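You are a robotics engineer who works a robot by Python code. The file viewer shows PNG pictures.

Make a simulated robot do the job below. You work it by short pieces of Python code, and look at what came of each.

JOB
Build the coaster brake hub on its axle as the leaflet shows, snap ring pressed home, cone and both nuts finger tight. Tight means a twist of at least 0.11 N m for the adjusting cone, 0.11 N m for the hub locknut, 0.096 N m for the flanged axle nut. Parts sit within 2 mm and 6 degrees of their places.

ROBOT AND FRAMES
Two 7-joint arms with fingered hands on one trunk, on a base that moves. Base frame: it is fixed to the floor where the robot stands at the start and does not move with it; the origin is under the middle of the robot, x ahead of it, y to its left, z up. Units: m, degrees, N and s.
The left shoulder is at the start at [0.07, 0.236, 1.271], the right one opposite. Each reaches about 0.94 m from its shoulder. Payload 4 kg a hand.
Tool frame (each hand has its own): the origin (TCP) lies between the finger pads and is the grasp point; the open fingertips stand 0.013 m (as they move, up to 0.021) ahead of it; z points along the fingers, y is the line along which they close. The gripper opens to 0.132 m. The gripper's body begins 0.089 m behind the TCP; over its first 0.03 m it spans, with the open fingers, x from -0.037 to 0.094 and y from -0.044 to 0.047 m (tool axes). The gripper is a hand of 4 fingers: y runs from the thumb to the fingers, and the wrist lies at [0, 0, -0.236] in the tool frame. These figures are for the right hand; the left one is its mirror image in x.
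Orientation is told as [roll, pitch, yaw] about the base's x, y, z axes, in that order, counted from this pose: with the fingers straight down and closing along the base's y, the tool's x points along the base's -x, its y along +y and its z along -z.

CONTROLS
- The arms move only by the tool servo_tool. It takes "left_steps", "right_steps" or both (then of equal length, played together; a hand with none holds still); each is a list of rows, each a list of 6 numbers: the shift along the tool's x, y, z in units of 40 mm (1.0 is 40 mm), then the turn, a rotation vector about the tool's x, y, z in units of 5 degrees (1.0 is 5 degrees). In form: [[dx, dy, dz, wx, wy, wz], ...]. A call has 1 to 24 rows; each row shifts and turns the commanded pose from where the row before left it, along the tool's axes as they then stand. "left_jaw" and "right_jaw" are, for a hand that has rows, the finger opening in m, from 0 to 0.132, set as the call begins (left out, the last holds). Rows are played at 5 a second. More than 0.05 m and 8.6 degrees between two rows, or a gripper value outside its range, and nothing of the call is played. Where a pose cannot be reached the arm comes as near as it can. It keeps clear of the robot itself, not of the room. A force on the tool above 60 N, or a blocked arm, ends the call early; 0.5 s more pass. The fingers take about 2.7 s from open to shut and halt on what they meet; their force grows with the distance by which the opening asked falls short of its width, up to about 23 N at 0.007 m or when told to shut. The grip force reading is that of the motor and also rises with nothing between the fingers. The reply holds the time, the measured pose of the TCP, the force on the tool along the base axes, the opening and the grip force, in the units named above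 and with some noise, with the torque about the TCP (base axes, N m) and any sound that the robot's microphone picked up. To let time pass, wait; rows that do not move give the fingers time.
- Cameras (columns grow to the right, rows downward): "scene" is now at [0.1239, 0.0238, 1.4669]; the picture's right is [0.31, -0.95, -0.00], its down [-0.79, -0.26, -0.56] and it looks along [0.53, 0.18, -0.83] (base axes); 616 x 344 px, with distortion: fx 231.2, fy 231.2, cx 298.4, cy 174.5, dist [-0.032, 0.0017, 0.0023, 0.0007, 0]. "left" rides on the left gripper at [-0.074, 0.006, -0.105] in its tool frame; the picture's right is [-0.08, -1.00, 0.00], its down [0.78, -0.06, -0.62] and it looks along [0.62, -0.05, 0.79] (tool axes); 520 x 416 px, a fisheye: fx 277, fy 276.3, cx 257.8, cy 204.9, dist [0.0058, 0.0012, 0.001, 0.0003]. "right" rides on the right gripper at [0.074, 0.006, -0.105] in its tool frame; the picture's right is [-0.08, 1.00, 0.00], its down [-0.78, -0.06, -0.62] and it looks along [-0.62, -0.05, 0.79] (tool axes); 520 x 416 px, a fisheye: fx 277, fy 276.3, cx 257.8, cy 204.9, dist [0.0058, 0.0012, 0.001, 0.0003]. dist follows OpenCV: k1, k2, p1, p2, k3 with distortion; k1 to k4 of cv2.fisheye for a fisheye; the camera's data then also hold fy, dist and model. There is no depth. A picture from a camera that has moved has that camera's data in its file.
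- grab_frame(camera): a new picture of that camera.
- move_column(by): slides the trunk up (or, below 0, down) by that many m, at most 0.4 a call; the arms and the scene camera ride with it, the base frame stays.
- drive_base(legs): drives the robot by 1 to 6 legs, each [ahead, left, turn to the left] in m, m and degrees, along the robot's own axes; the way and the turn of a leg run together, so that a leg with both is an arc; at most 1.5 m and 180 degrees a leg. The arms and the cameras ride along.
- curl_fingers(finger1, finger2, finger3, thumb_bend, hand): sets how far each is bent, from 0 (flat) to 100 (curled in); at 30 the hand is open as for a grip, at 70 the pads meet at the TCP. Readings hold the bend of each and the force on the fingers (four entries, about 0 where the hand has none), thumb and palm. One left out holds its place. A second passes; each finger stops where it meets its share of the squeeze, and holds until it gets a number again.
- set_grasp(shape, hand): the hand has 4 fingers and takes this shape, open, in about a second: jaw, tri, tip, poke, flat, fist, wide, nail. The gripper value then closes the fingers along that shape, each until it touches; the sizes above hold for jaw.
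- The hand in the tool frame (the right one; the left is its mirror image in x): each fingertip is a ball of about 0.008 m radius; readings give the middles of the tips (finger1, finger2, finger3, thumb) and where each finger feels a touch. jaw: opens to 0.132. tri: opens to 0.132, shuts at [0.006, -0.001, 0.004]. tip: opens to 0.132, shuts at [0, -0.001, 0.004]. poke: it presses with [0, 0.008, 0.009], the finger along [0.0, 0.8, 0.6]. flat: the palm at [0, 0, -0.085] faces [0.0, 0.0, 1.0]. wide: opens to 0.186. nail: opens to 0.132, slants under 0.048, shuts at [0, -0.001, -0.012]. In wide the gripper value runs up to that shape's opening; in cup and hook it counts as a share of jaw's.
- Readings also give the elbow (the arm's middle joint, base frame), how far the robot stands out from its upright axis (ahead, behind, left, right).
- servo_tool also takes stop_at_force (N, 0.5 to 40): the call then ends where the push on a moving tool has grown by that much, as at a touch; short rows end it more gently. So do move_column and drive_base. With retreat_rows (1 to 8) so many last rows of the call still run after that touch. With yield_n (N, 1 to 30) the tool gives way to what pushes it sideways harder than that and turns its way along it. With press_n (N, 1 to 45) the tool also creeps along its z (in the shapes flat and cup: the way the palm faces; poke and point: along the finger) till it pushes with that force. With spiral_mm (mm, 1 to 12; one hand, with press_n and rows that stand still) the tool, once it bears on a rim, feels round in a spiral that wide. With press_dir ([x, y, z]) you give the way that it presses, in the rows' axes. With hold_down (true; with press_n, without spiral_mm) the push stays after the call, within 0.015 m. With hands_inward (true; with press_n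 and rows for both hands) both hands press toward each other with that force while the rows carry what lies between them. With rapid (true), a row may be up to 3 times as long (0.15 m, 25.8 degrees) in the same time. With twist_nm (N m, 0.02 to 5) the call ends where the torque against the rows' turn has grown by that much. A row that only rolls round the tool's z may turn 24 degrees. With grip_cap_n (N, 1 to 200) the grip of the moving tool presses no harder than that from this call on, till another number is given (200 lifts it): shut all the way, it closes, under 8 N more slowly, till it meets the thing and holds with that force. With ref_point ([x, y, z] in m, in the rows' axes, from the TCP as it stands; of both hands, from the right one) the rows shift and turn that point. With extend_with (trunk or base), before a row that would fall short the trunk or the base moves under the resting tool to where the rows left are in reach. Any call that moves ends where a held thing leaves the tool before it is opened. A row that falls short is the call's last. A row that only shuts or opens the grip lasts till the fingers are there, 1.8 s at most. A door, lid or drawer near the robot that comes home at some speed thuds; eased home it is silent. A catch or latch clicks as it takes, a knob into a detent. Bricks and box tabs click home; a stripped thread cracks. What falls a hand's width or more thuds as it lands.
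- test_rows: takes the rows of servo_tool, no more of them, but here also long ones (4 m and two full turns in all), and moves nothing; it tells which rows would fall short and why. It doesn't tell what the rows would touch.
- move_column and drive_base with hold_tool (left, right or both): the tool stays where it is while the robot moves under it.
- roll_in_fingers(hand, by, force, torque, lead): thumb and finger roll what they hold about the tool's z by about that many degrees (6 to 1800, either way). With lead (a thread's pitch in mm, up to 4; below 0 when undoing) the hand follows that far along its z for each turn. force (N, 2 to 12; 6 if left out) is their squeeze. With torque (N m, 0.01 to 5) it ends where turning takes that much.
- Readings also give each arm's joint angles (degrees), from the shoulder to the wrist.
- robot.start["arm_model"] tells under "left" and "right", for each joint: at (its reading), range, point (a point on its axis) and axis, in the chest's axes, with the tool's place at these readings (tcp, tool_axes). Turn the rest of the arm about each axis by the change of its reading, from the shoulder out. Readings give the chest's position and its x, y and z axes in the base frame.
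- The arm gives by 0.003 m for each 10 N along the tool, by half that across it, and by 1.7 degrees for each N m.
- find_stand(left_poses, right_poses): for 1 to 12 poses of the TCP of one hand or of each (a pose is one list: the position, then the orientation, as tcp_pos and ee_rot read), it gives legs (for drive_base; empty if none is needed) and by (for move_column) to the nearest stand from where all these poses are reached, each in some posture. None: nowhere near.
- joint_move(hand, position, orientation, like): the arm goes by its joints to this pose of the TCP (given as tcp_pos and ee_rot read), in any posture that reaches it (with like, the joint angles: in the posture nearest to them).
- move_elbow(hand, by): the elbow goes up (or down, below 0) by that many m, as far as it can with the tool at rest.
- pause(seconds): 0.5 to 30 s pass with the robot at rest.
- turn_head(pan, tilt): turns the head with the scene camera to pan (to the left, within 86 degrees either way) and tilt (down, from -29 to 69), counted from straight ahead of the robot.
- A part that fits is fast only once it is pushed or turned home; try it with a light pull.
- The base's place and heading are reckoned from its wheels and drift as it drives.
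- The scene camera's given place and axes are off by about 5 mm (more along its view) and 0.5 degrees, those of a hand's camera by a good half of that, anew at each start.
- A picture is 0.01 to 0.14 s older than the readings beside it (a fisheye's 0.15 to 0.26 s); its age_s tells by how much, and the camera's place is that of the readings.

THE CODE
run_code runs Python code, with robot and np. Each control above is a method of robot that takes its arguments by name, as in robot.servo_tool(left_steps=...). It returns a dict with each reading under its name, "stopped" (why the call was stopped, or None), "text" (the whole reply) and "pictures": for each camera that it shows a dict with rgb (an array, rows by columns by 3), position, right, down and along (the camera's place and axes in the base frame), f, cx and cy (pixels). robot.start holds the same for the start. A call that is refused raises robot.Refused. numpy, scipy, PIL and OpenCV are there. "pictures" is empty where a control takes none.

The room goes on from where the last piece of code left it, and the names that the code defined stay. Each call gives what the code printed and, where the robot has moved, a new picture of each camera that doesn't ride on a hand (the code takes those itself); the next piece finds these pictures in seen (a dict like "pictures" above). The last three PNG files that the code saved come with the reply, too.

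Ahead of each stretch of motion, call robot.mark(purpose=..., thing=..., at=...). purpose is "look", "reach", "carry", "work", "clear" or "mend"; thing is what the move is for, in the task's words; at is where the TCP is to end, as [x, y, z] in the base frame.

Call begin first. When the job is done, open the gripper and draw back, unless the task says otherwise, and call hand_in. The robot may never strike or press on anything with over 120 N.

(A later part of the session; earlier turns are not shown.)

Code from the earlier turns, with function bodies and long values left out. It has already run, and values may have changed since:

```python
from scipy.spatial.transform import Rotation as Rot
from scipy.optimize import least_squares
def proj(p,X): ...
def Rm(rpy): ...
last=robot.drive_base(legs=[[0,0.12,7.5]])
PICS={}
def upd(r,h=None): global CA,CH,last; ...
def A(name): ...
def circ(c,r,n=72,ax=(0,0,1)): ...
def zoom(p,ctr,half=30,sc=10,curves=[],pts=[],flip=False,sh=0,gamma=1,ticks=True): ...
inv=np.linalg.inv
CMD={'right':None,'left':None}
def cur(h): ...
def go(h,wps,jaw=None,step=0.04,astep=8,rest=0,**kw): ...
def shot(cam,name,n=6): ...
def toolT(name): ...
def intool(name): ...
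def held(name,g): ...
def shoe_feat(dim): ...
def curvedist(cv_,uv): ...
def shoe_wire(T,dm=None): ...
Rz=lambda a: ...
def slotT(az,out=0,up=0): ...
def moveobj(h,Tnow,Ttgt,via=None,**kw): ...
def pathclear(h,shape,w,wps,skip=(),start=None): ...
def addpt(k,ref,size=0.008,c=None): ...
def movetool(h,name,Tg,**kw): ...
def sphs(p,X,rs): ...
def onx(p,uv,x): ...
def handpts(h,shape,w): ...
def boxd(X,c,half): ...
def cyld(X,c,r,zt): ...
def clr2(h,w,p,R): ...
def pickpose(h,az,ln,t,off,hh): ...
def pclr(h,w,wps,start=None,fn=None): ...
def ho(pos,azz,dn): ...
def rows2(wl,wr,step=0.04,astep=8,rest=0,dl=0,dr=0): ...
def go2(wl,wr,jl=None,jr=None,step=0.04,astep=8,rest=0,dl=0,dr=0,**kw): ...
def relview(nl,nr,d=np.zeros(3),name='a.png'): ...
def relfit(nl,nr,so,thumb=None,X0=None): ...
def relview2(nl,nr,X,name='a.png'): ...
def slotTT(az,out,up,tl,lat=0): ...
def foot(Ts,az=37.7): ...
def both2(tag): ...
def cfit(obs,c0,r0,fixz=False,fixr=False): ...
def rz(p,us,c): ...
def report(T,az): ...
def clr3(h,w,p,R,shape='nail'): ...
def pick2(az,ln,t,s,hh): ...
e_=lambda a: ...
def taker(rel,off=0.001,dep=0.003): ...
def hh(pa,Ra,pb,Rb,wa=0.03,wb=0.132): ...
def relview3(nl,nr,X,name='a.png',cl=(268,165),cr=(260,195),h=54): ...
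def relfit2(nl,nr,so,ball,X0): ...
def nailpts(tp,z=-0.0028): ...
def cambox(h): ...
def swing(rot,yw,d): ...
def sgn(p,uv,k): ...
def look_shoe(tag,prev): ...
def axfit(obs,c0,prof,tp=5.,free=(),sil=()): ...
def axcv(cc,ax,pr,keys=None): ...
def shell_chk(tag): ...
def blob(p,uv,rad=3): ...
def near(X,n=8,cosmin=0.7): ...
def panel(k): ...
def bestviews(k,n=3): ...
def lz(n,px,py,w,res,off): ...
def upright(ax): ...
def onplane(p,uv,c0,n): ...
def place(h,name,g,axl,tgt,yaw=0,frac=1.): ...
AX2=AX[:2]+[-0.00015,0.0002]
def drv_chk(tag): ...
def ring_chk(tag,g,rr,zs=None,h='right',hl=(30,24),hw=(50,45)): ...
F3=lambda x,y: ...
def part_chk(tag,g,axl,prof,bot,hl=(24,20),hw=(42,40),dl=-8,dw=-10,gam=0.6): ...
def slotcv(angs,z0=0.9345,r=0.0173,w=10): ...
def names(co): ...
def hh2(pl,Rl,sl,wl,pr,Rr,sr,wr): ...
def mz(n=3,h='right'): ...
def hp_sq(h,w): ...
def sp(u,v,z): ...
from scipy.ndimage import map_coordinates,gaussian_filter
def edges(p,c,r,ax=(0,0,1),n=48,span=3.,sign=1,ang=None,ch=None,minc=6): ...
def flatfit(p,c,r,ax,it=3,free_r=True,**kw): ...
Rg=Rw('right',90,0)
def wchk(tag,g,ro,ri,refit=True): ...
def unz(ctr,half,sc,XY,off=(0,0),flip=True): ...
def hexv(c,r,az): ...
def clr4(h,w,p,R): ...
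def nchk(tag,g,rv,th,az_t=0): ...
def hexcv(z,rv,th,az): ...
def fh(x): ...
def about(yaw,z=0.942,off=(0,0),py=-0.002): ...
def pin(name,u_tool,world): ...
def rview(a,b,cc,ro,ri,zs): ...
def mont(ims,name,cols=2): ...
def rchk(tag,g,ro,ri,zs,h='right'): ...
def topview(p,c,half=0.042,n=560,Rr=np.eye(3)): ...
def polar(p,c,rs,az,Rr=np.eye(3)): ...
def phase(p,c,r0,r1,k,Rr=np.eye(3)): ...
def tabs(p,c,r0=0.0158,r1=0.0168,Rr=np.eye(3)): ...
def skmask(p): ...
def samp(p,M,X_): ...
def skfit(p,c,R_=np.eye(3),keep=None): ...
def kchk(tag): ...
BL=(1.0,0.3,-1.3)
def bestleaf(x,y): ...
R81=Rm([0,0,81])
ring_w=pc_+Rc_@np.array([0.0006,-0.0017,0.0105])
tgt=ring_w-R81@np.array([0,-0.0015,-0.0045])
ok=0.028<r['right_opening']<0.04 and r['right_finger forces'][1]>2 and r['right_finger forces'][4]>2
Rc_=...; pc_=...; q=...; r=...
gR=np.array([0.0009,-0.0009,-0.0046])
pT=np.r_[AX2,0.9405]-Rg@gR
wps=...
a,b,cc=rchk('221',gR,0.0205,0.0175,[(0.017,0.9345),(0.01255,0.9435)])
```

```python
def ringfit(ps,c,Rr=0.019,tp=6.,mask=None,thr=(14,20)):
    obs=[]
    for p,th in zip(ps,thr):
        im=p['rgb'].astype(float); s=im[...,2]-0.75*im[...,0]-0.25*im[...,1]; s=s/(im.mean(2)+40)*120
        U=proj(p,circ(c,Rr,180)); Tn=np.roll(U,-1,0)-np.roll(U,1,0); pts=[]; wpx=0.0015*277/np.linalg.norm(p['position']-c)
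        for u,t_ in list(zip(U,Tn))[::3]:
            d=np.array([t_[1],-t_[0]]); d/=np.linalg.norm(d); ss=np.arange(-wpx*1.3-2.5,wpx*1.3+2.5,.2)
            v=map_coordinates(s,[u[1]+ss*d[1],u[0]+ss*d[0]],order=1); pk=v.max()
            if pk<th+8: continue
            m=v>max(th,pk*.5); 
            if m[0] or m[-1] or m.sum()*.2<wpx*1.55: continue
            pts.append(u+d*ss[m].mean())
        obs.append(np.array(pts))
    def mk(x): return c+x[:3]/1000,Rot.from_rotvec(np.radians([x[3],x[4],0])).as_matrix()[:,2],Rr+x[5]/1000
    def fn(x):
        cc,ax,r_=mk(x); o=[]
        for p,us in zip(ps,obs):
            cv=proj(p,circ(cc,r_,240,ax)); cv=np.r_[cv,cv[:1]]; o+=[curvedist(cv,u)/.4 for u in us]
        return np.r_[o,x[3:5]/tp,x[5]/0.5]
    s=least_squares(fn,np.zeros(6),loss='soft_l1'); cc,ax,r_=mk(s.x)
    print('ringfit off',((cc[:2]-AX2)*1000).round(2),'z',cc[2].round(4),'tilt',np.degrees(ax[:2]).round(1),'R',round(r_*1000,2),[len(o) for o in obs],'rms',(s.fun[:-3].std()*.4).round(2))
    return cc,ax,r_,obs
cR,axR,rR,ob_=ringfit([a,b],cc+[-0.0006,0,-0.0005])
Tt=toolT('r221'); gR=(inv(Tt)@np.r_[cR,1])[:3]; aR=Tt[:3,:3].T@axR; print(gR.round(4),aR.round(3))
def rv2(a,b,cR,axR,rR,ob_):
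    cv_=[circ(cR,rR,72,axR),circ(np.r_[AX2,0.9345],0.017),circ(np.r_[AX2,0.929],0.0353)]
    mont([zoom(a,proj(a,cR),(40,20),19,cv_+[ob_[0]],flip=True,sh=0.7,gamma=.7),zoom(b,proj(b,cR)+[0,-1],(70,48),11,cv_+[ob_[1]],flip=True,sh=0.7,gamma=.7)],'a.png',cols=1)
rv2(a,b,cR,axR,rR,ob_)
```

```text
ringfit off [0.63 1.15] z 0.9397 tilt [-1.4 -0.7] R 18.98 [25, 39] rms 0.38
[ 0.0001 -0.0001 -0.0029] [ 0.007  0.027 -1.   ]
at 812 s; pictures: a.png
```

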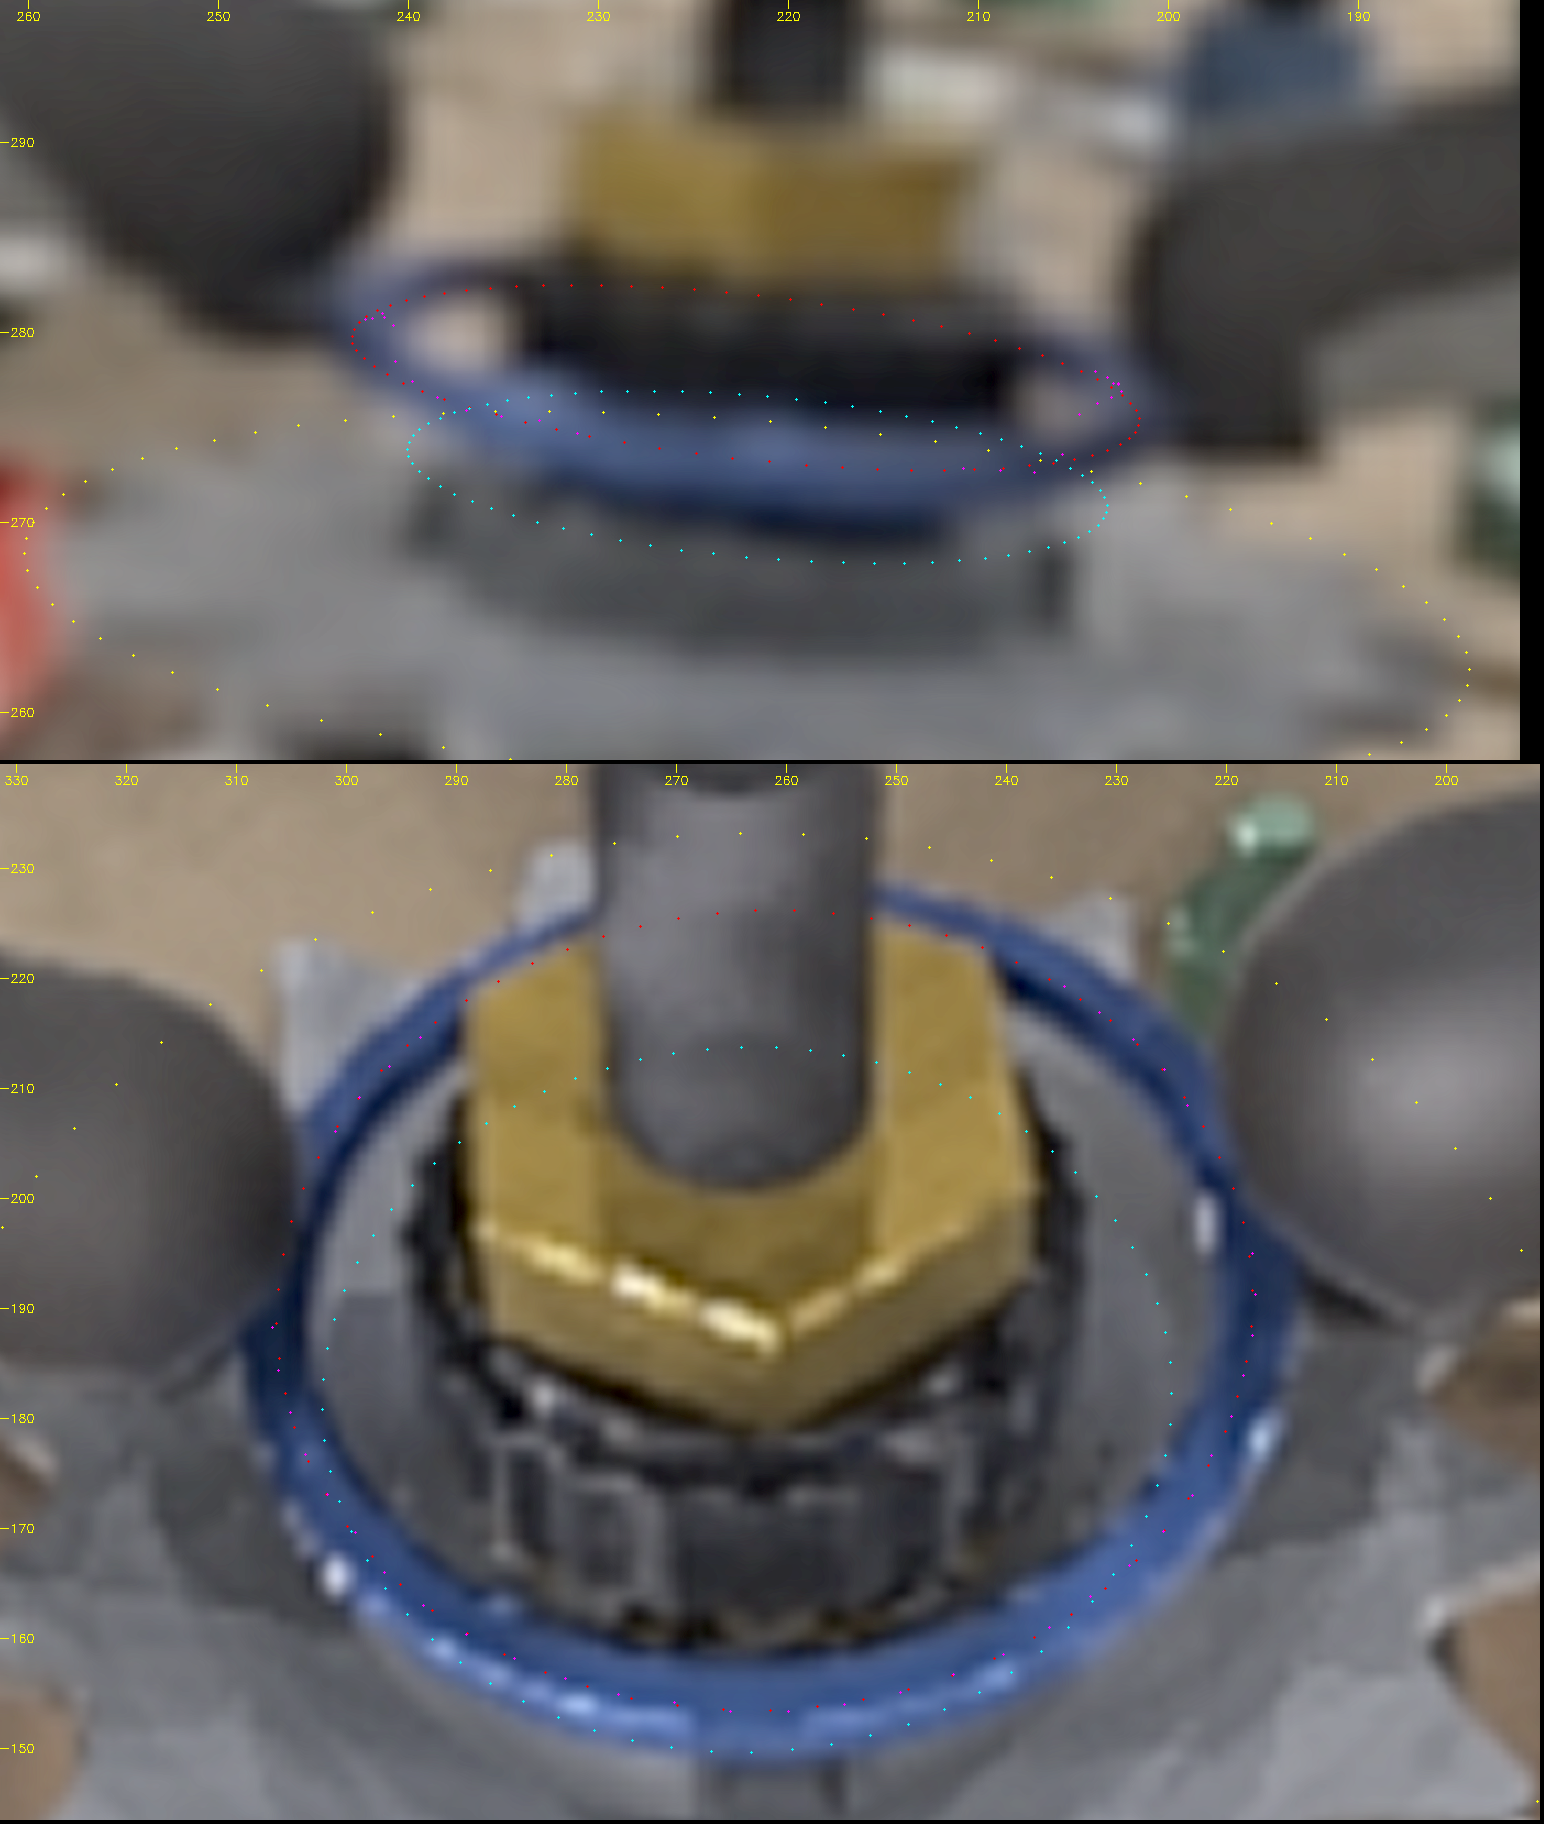

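```python
pc_,Rc_=cur('right')
r=go('right',[(pc_+[-0.0006,-0.0008,-0.002],Rc_,0.003),(pc_+[-0.0006,-0.0008,-0.012],Rc_,0.0013)],stop_at_force=3)
a,b=both2('222'); cc=held('r222',gR)
cR,axR,rR,ob_=ringfit([a,b],cc); print('in tool',(inv(toolT('r222'))@np.r_[cR,1])[:3].round(4))
rv2(a,b,cR,axR,rR,ob_)
```

```text
t=813.9 right pos=[0.5212, 0.1924, 0.9318] rot=[-0.1, -0.2, 97.8] F=[0.0, 0.9, 1.1] M=[0.0, 0.0, 0.0] open=0.0324 grip=5.2 ff=[0.1, 4.7, 0.0, 0.1, 5.5, 0.1] STOPPED: stopped in row 7 (right hand): the force on the tool changed by as much as was asked; the commanded pose now lies on the row's line, as far along as the tool got || right joints allow a turn about the tool's z of: [180.0, -180.0] | stopped in row 7 (right hand): the force on the tool changed by as much as was asked; the commanded pose now lies on the row's line, as far along as the tool got
l222 31 [ 0.93 -0.21 -1.04 -0.11 -0.02 -0.08] +- [0.18 0.13 0.18 0.03 0.04 0.04] med 0.20
r222 19 [-0.07  0.18 -1.38 -0.13  0.05  0.05] +- [0.15 0.16 0.25 0.05 0.09 0.05] med 0.08
ringfit off [-0.71 -0.99] z 0.9331 tilt [-0.4 -6.7] R 19.04 [9, 37] rms 0.25
in tool [ 0.      0.0001 -0.0029]
at 814 s; pictures: scene, a.png
```

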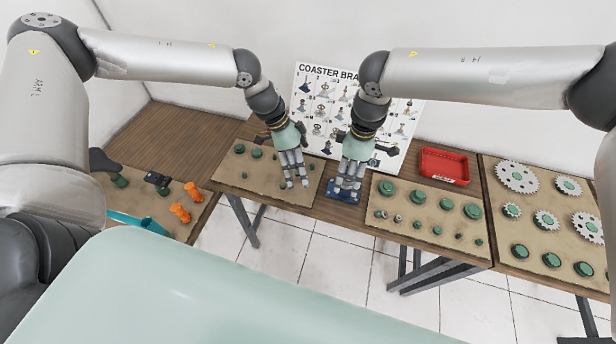

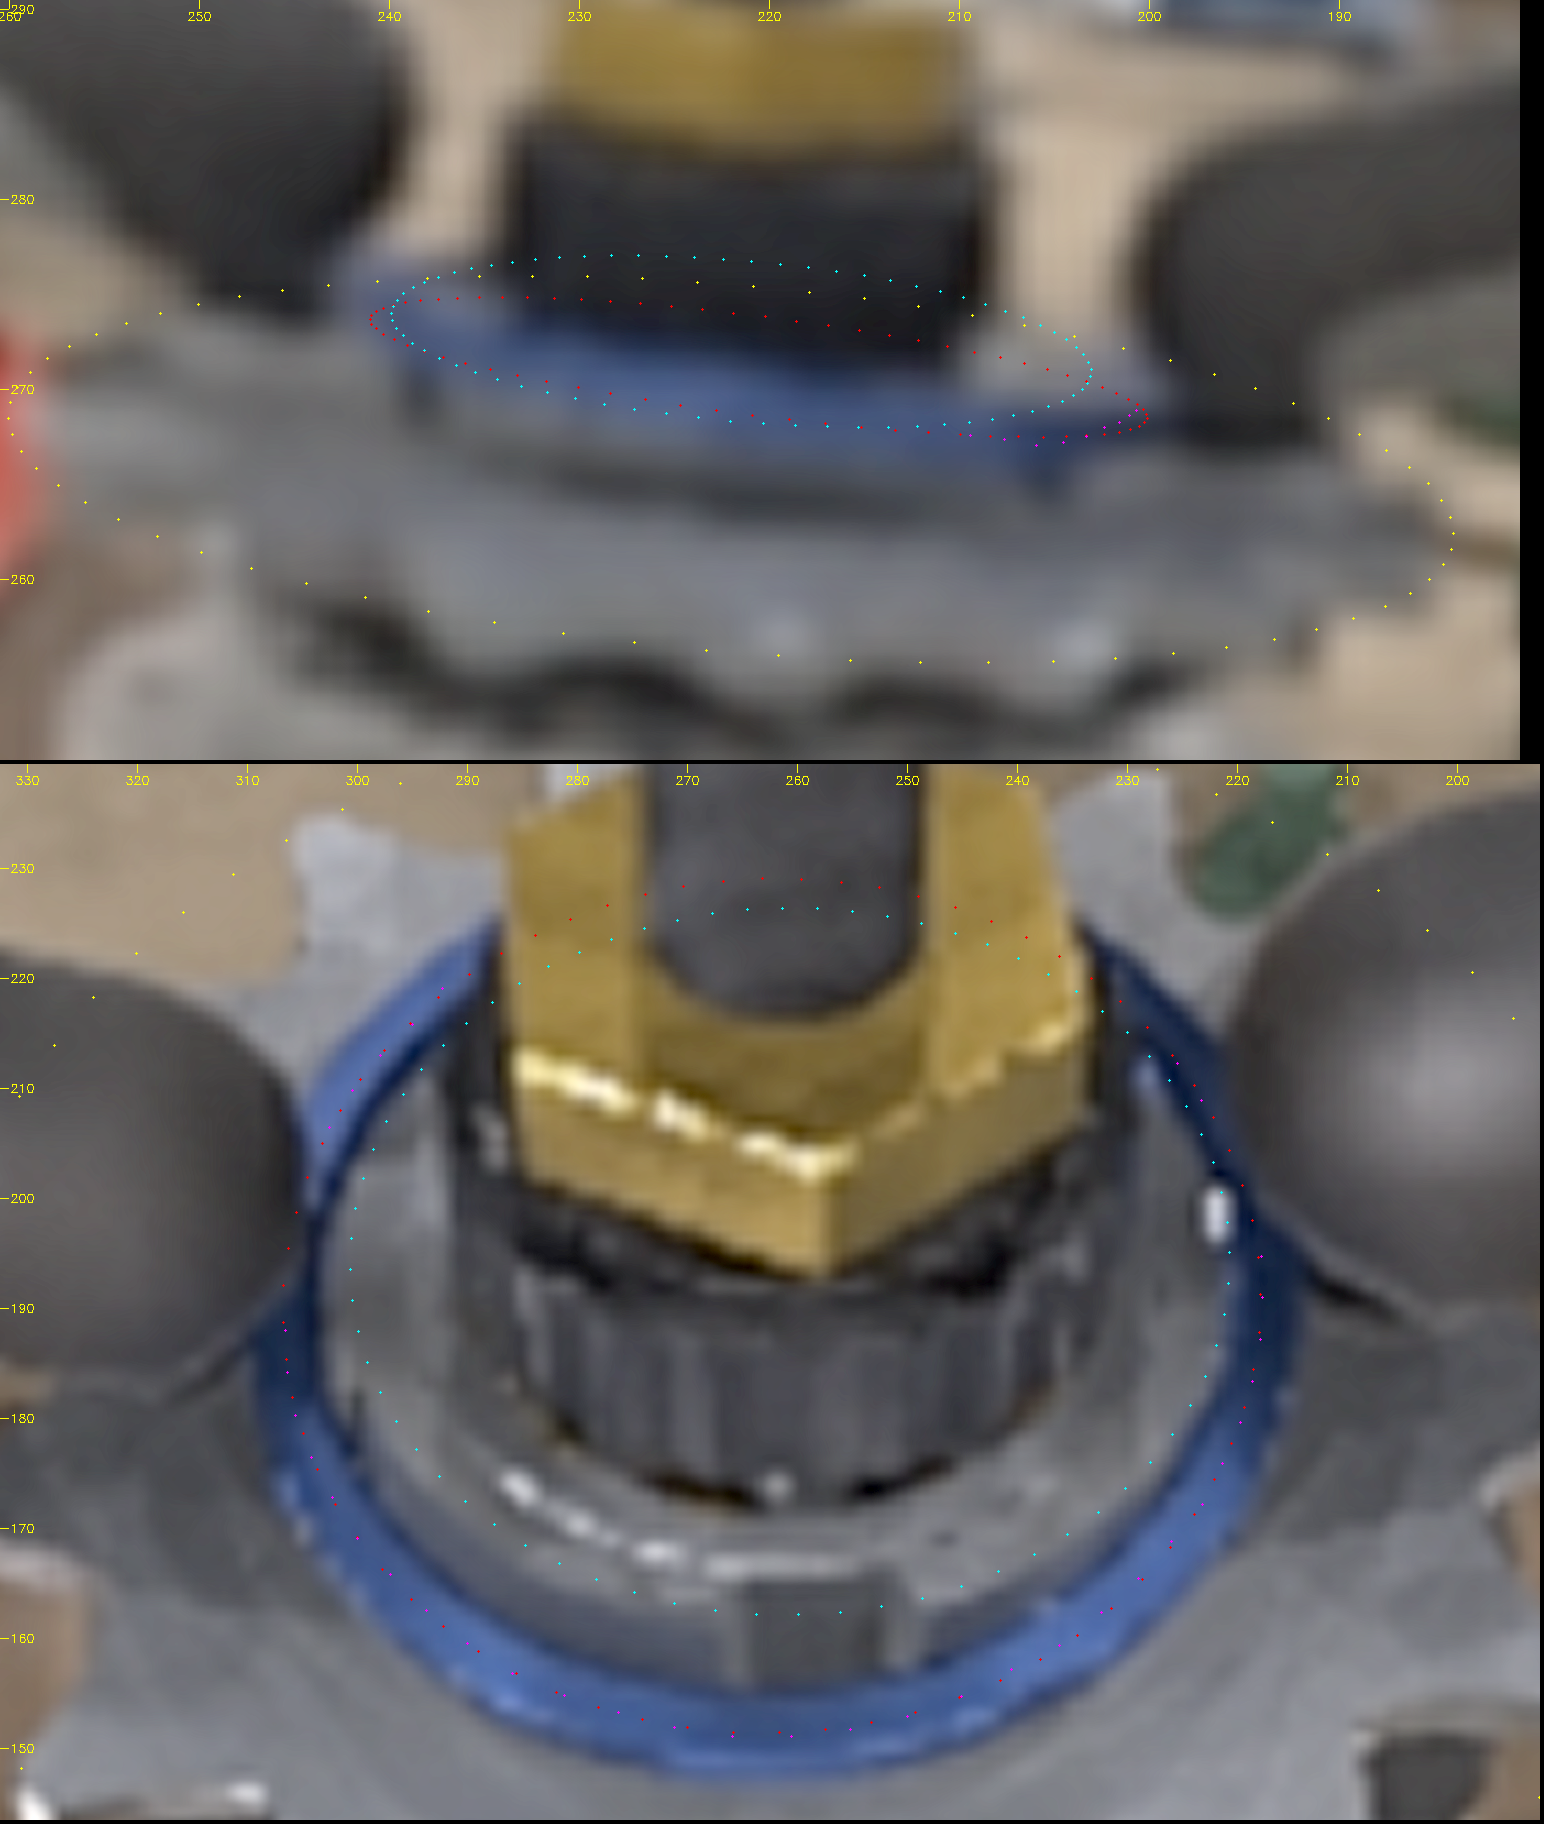

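```python
r=upd(robot.servo_tool(right_steps=[list(np.r_[Rc_.T@np.array([0.0003,0.00055,0.0001])/0.04,0,0,0])]*2+[[0.]*6]*2,stop_at_force=4),'right'); CMD['right']=None
a,b=both2('223'); cc=held('r223',gR)
cR,axR,rR,ob_=ringfit([a,b],cc,thr=(8,20)); print('in tool',(inv(toolT('r223'))@np.r_[cR,1])[:3].round(4))
rv2(a,b,cR,axR,rR,ob_)
```

```text
t=814.8 right pos=[0.5223, 0.1935, 0.9308] rot=[-0.1, -0.2, 97.8] F=[-0.8, -0.1, -0.2] M=[-0.02, 0.01, 0.0] open=0.0324 grip=4.9 ff=[0.0, 5.2, 0.0, 0.0, 4.4, 0.1] || right joints allow a turn about the tool's z of: [180.0, -180.0]
l223 32 [ 0.73 -0.46 -0.88 -0.11 -0.   -0.09] +- [0.16 0.13 0.16 0.03 0.04 0.04] med 0.20
r223 19 [-0.1  -0.09 -0.24 -0.11  0.12  0.07] +- [0.15 0.16 0.25 0.05 0.09 0.05] med 0.09
ringfit off [0.18 0.38] z 0.9331 tilt [-0.4 -5.5] R 19.14 [9, 38] rms 0.41
in tool [-0.0003  0.0001 -0.0027]
at 815 s; pictures: scene, a.png
```

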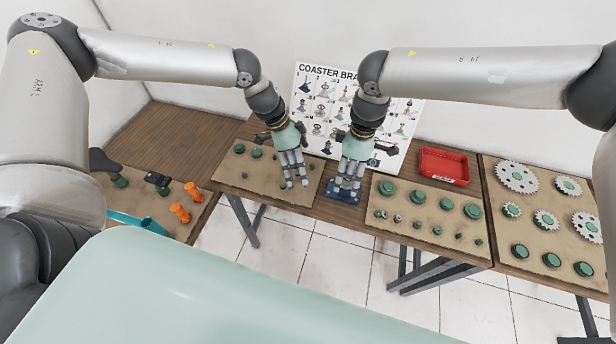

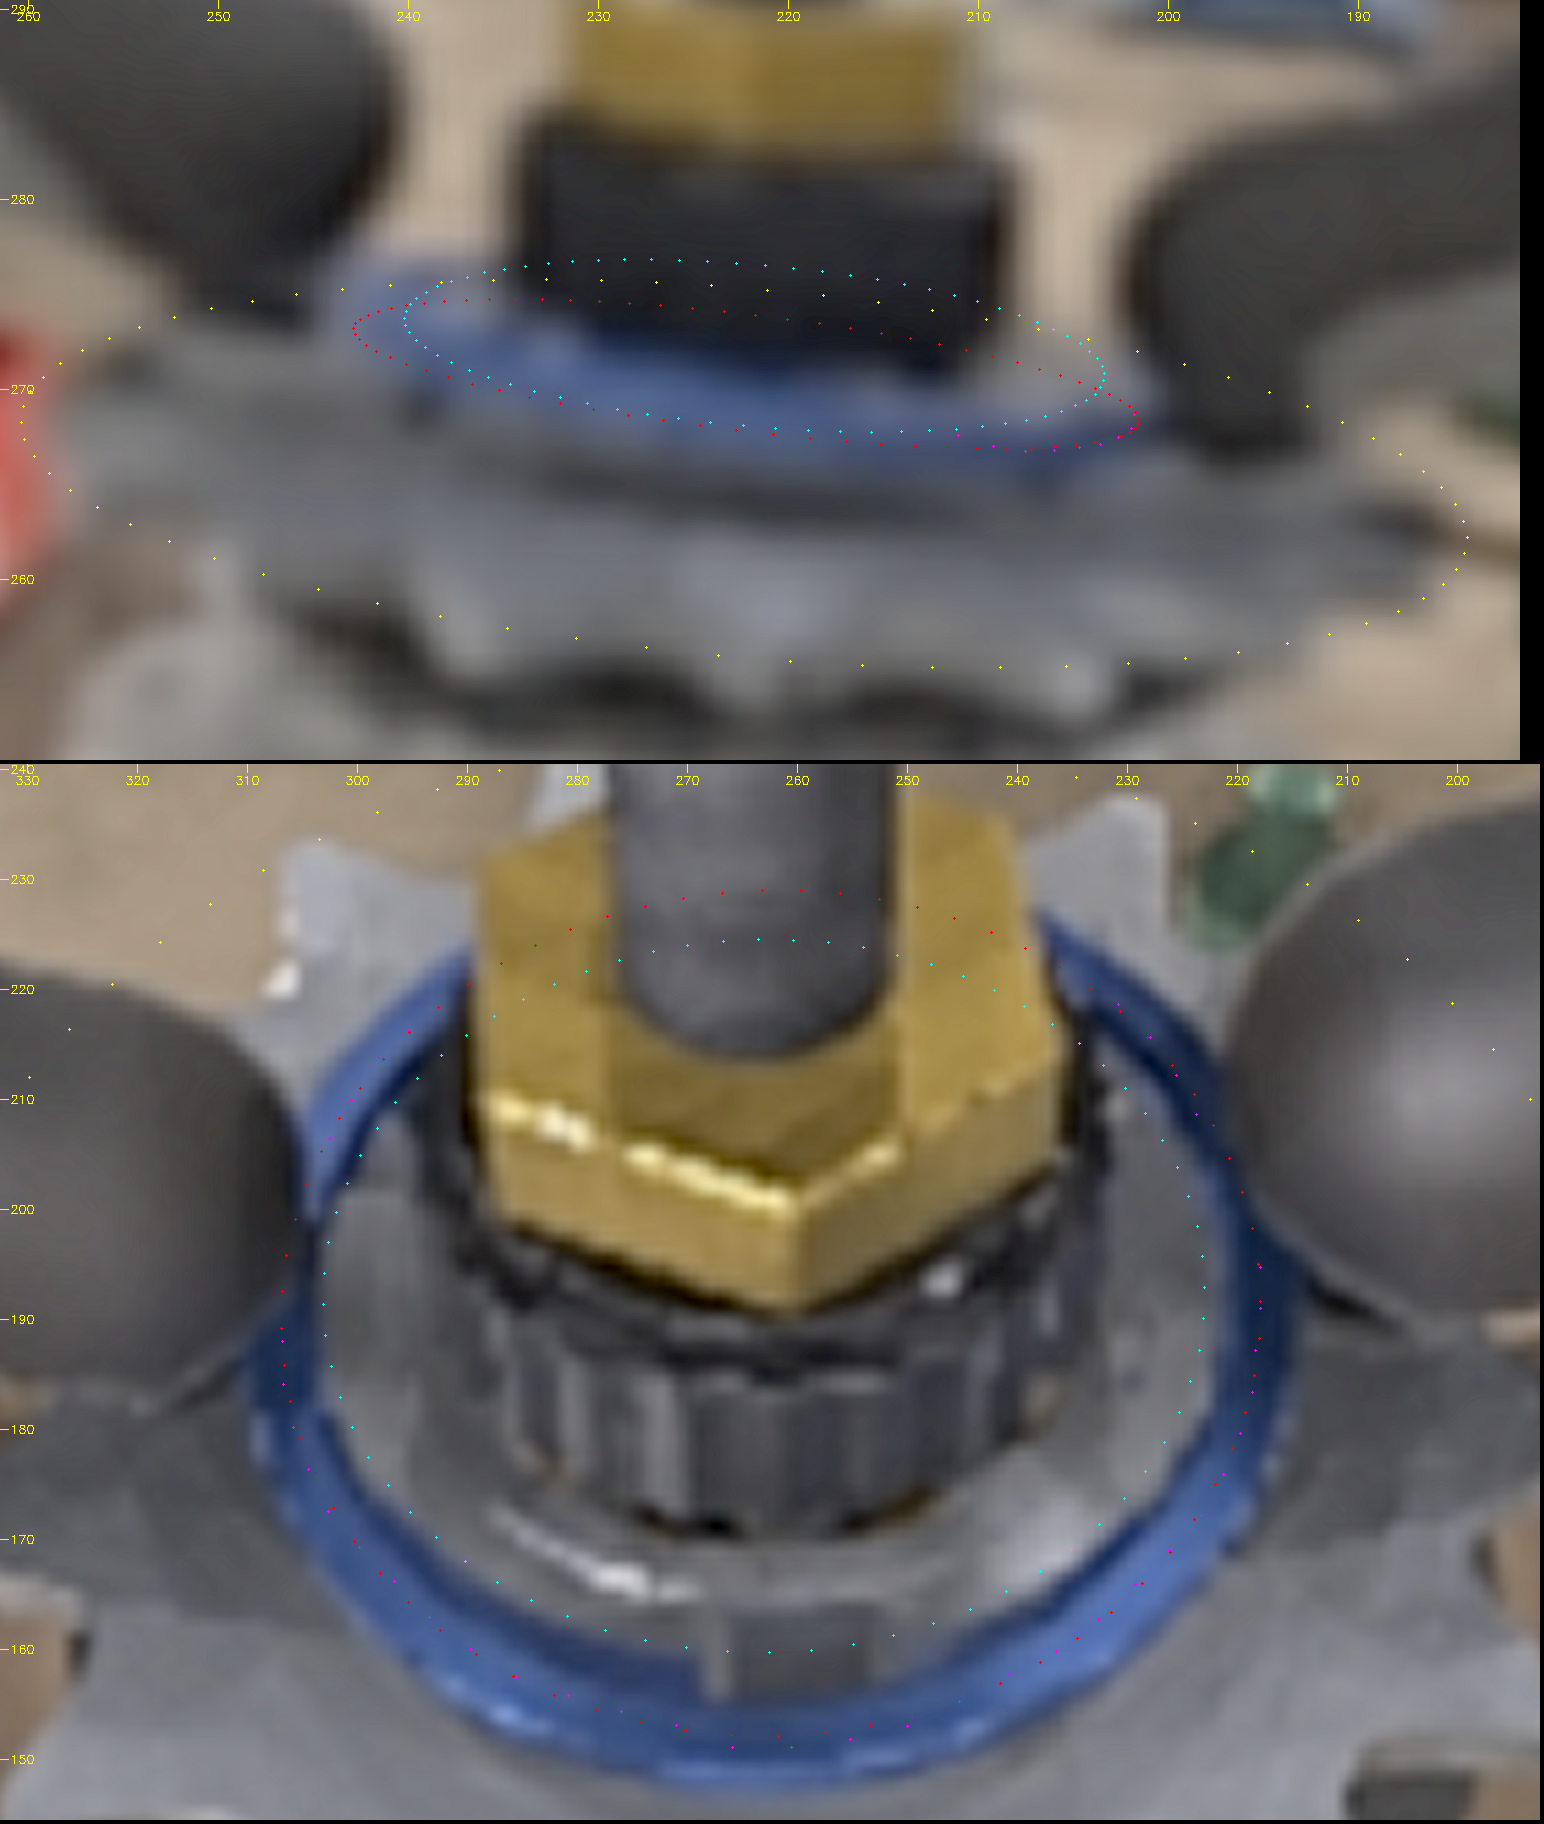

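```python
robot.mark(purpose='work',thing='snap ring',at=[0.522,0.193,0.927])
r=upd(robot.servo_tool(right_steps=[list(np.r_[Rc_.T@np.array([0,0.00005,-0.001])/0.04,0,0,0])]*6,stop_at_force=5),'right'); CMD['right']=None
a,b=both2('224'); cc=held('r224',gR)
cR,axR,rR,ob_=ringfit([a,b],cc,thr=(8,20)); print('in tool',(inv(toolT('r224'))@np.r_[cR,1])[:3].round(4))
rv2(a,b,cR,axR,rR,ob_)
```

```text
t=816.7 right pos=[0.5226, 0.1932, 0.9267] rot=[0.0, -0.2, 97.8] F=[-2.0, 0.1, 1.7] M=[-0.03, 0.05, 0.01] open=0.0331 grip=4.6 ff=[0.0, 5.5, 0.0, 0.1, 3.5, 0.1] STOPPED: stopped in row 6 (right hand): the force on the tool changed by as much as was asked; the commanded pose now lies on the row's line, as far along as the tool got || right joints allow a turn about the tool's z of: [190.0, -180.0] | heard: snap | stopped in row 6 (right hand): the force on the tool changed by as much as was asked; the commanded pose now lies on the row's line, as far along as the tool got
l224 31 [ 0.82 -0.27 -1.04 -0.11 -0.01 -0.07] +- [0.16 0.13 0.16 0.03 0.04 0.04] med 0.19
r224 19 [-0.5   0.65  0.68 -0.13  0.1   0.07] +- [0.14 0.16 0.25 0.05 0.09 0.05] med 0.08
ringfit off [0.3  0.91] z 0.9307 tilt [-0.2 -0.3] R 19.21 [20, 28] rms 0.39
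in tool [-0.0005 -0.0001 -0.0033]
at 817 s; pictures: scene, a.png
```

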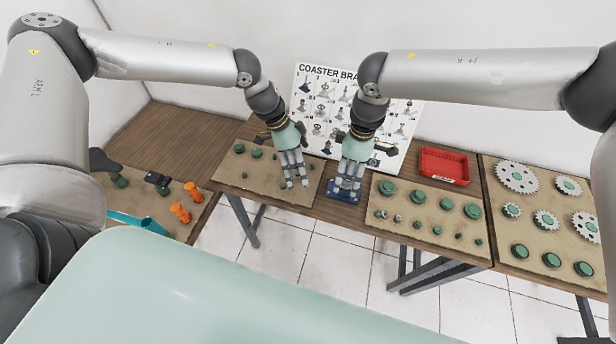

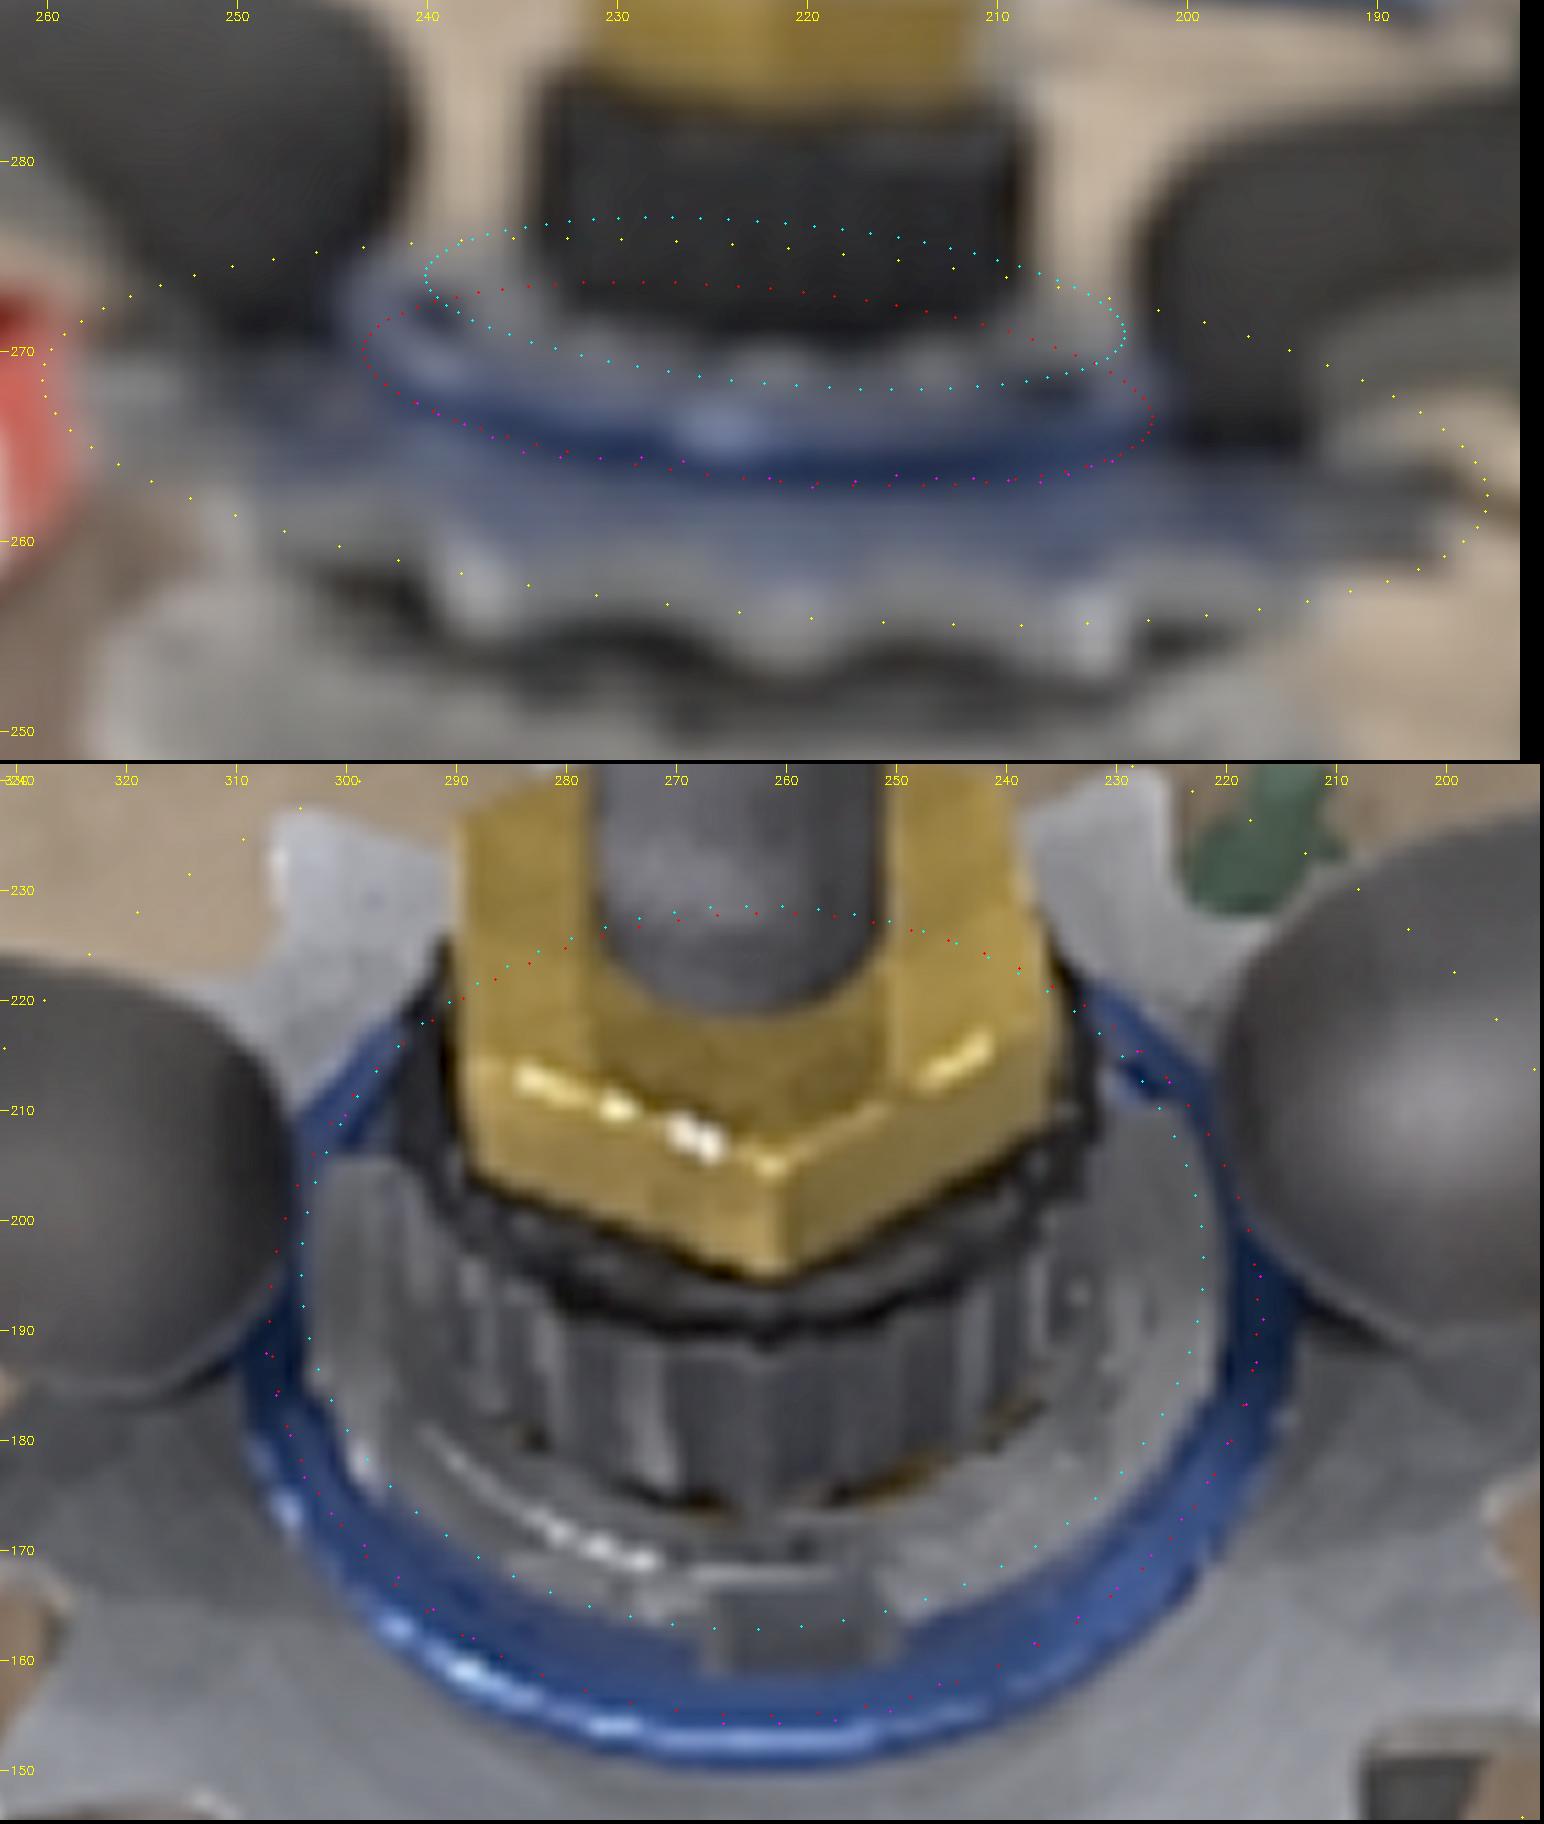

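```python
z_0=last['right_tcp_pos'][2]
r=upd(robot.servo_tool(right_steps=[[0.]*6]*7,right_jaw=0.0,grip_cap_n=12,press_n=14),'right'); CMD['right']=None
a,b=both2('225'); cR,axR,rR,ob_=ringfit([a,b],np.r_[AX2,0.931],thr=(8,20)); print(toolT('r225')[:3,3].round(4))
cv_=[circ(np.r_[AX2,0.931],0.019),circ(np.r_[AX2,0.9345],0.017),circ(np.r_[AX2,0.929],0.0353)]
mont([zoom(A(n_),proj(A(n_),np.r_[AX2,0.931]),(40,18),12,cv_,flip=True,sh=0.7,gamma=.7) for n_ in ('l224','l225')]+[zoom(A(n_),proj(A(n_),np.r_[AX2,0.931]),(60,46),8,cv_,flip=True,sh=0.7,gamma=.7) for n_ in ('r224','r225')],'a.png')
```

```text
t=818.2 right pos=[0.5219, 0.1933, 0.9271] rot=[-0.3, -0.3, 97.8] F=[-1.4, -0.3, 13.0] M=[-0.02, 0.02, 0.01] open=0.0339 grip=11.5 ff=[0.0, 16.1, 0.0, 0.0, 14.2, 0.0] || right joints allow a turn about the tool's z of: [190.0, -180.0]
l225 32 [ 0.1  -0.51 -0.69 -0.11 -0.01 -0.07] +- [0.17 0.13 0.16 0.03 0.04 0.04] med 0.18
r225 19 [ 0.18  0.56 -0.38 -0.13  0.13 -0.01] +- [0.14 0.15 0.25 0.05 0.09 0.05] med 0.09
ringfit off [0.39 1.19] z 0.9305 tilt [-0.8 -1.4] R 19.14 [8, 23] rms 0.39
[0.5222 0.1938 0.9264]
at 818 s; pictures: scene, a.png
```

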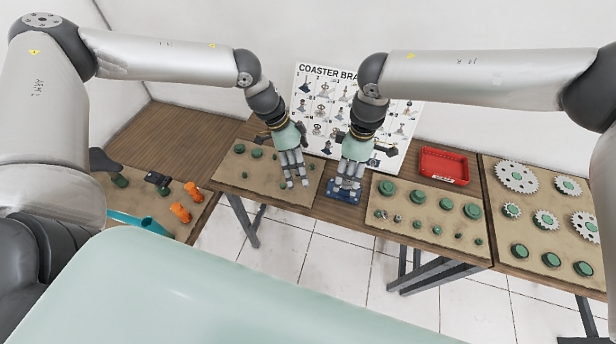

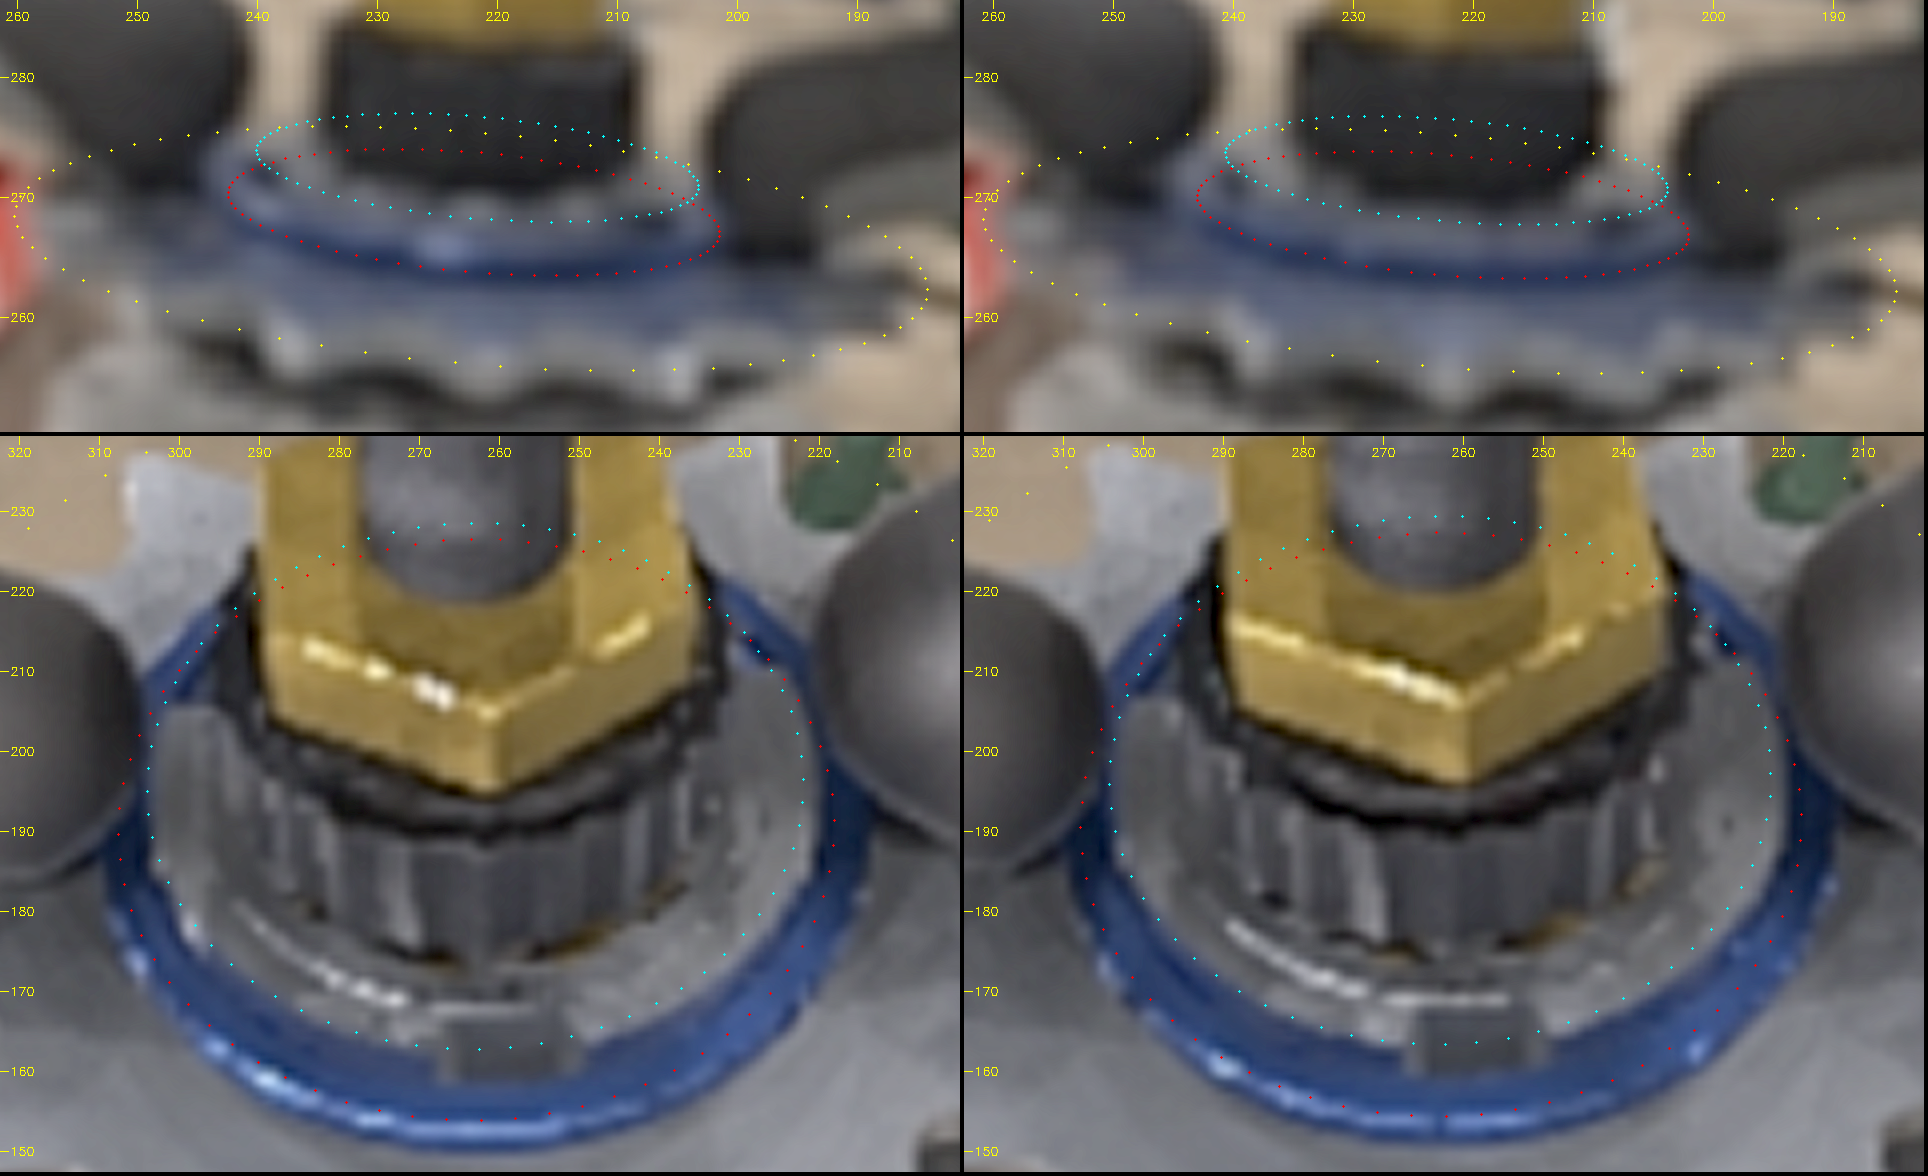

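```python
r=upd(robot.servo_tool(right_steps=[[0,0,-0.0012/0.04,0,0,0]]*3+[[0.]*6]*2,grip_cap_n=9),'right')
for i in range(3):
    fz=r.get('right_mean force',r['right_force'])[2]
    if fz<-2.0 or r['right_tcp_pos'][2]>0.9295: break
    r=upd(robot.servo_tool(right_steps=[[0,0,-0.001/0.04,0,0,0]]+[[0.]*6]*2),'right')
print(r.get('right_mean force')); CMD['right']=None
a,b=both2('226'); cR,axR,rR,ob_=ringfit([a,b],np.r_[AX2,0.931],thr=(8,20)); print(toolT('r226')[:3,3].round(4))
mont([zoom(A(n_),proj(A(n_),np.r_[AX2,0.931]),(40,18),12,cv_,flip=True,sh=0.7,gamma=.7) for n_ in ('l225','l226')]+[zoom(A(n_),proj(A(n_),np.r_[AX2,0.931]),(60,46),8,cv_,flip=True,sh=0.7,gamma=.7) for n_ in ('r225','r226')],'a.png')
```

```text
t=819.3 right pos=[0.5218, 0.1932, 0.9276] rot=[0.0, -0.2, 97.8] F=[-0.3, 0.0, 6.6] M=[0.01, 0.02, 0.01] open=0.0332 grip=8.7 ff=[0.0, 10.8, 0.0, 0.0, 9.6, 0.0] || right joints allow a turn about the tool's z of: [190.0, -180.0]
t=820.0 right pos=[0.5223, 0.1938, 0.9272] rot=[0.0, -0.2, 97.8] F=[-0.4, -1.2, 4.2] M=[-0.01, 0.01, -0.02] open=0.0327 grip=9.1 ff=[0.0, 9.7, 0.1, 0.0, 9.4, 0.0] || right joints allow a turn about the tool's z of: [190.0, -180.0]
t=820.7 right pos=[0.5224, 0.1938, 0.9272] rot=[0.0, -0.2, 97.8] F=[-2.0, -0.4, 3.6] M=[-0.01, -0.01, -0.03] open=0.0329 grip=8.7 ff=[0.1, 10.2, 0.0, 0.0, 8.0, 0.1] || right joints allow a turn about the tool's z of: [190.0, -180.0]
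t=821.4 right pos=[0.5223, 0.1935, 0.9275] rot=[0.0, -0.2, 97.8] F=[-2.7, 0.3, 2.3] M=[0.01, 0.04, -0.03] open=0.0323 grip=8.8 ff=[0.0, 9.6, 0.1, 0.0, 7.2, 0.1] || right joints allow a turn about the tool's z of: [190.0, -180.0]
[-0.52, 0.56, 2.81]
l226 30 [ 0.57 -0.35 -0.88 -0.12  0.01 -0.09] +- [0.17 0.13 0.17 0.03 0.04 0.04] med 0.20
r226 19 [-0.78  0.38 -0.63 -0.12  0.02  0.02] +- [0.15 0.18 0.25 0.05 0.09 0.05] med 0.10
ringfit off [0.31 0.75] z 0.9309 tilt [-0.1 -0. ] R 19.07 [10, 30] rms 0.44
[0.5219 0.1936 0.9274]
at 821 s; pictures: scene, a.png
```

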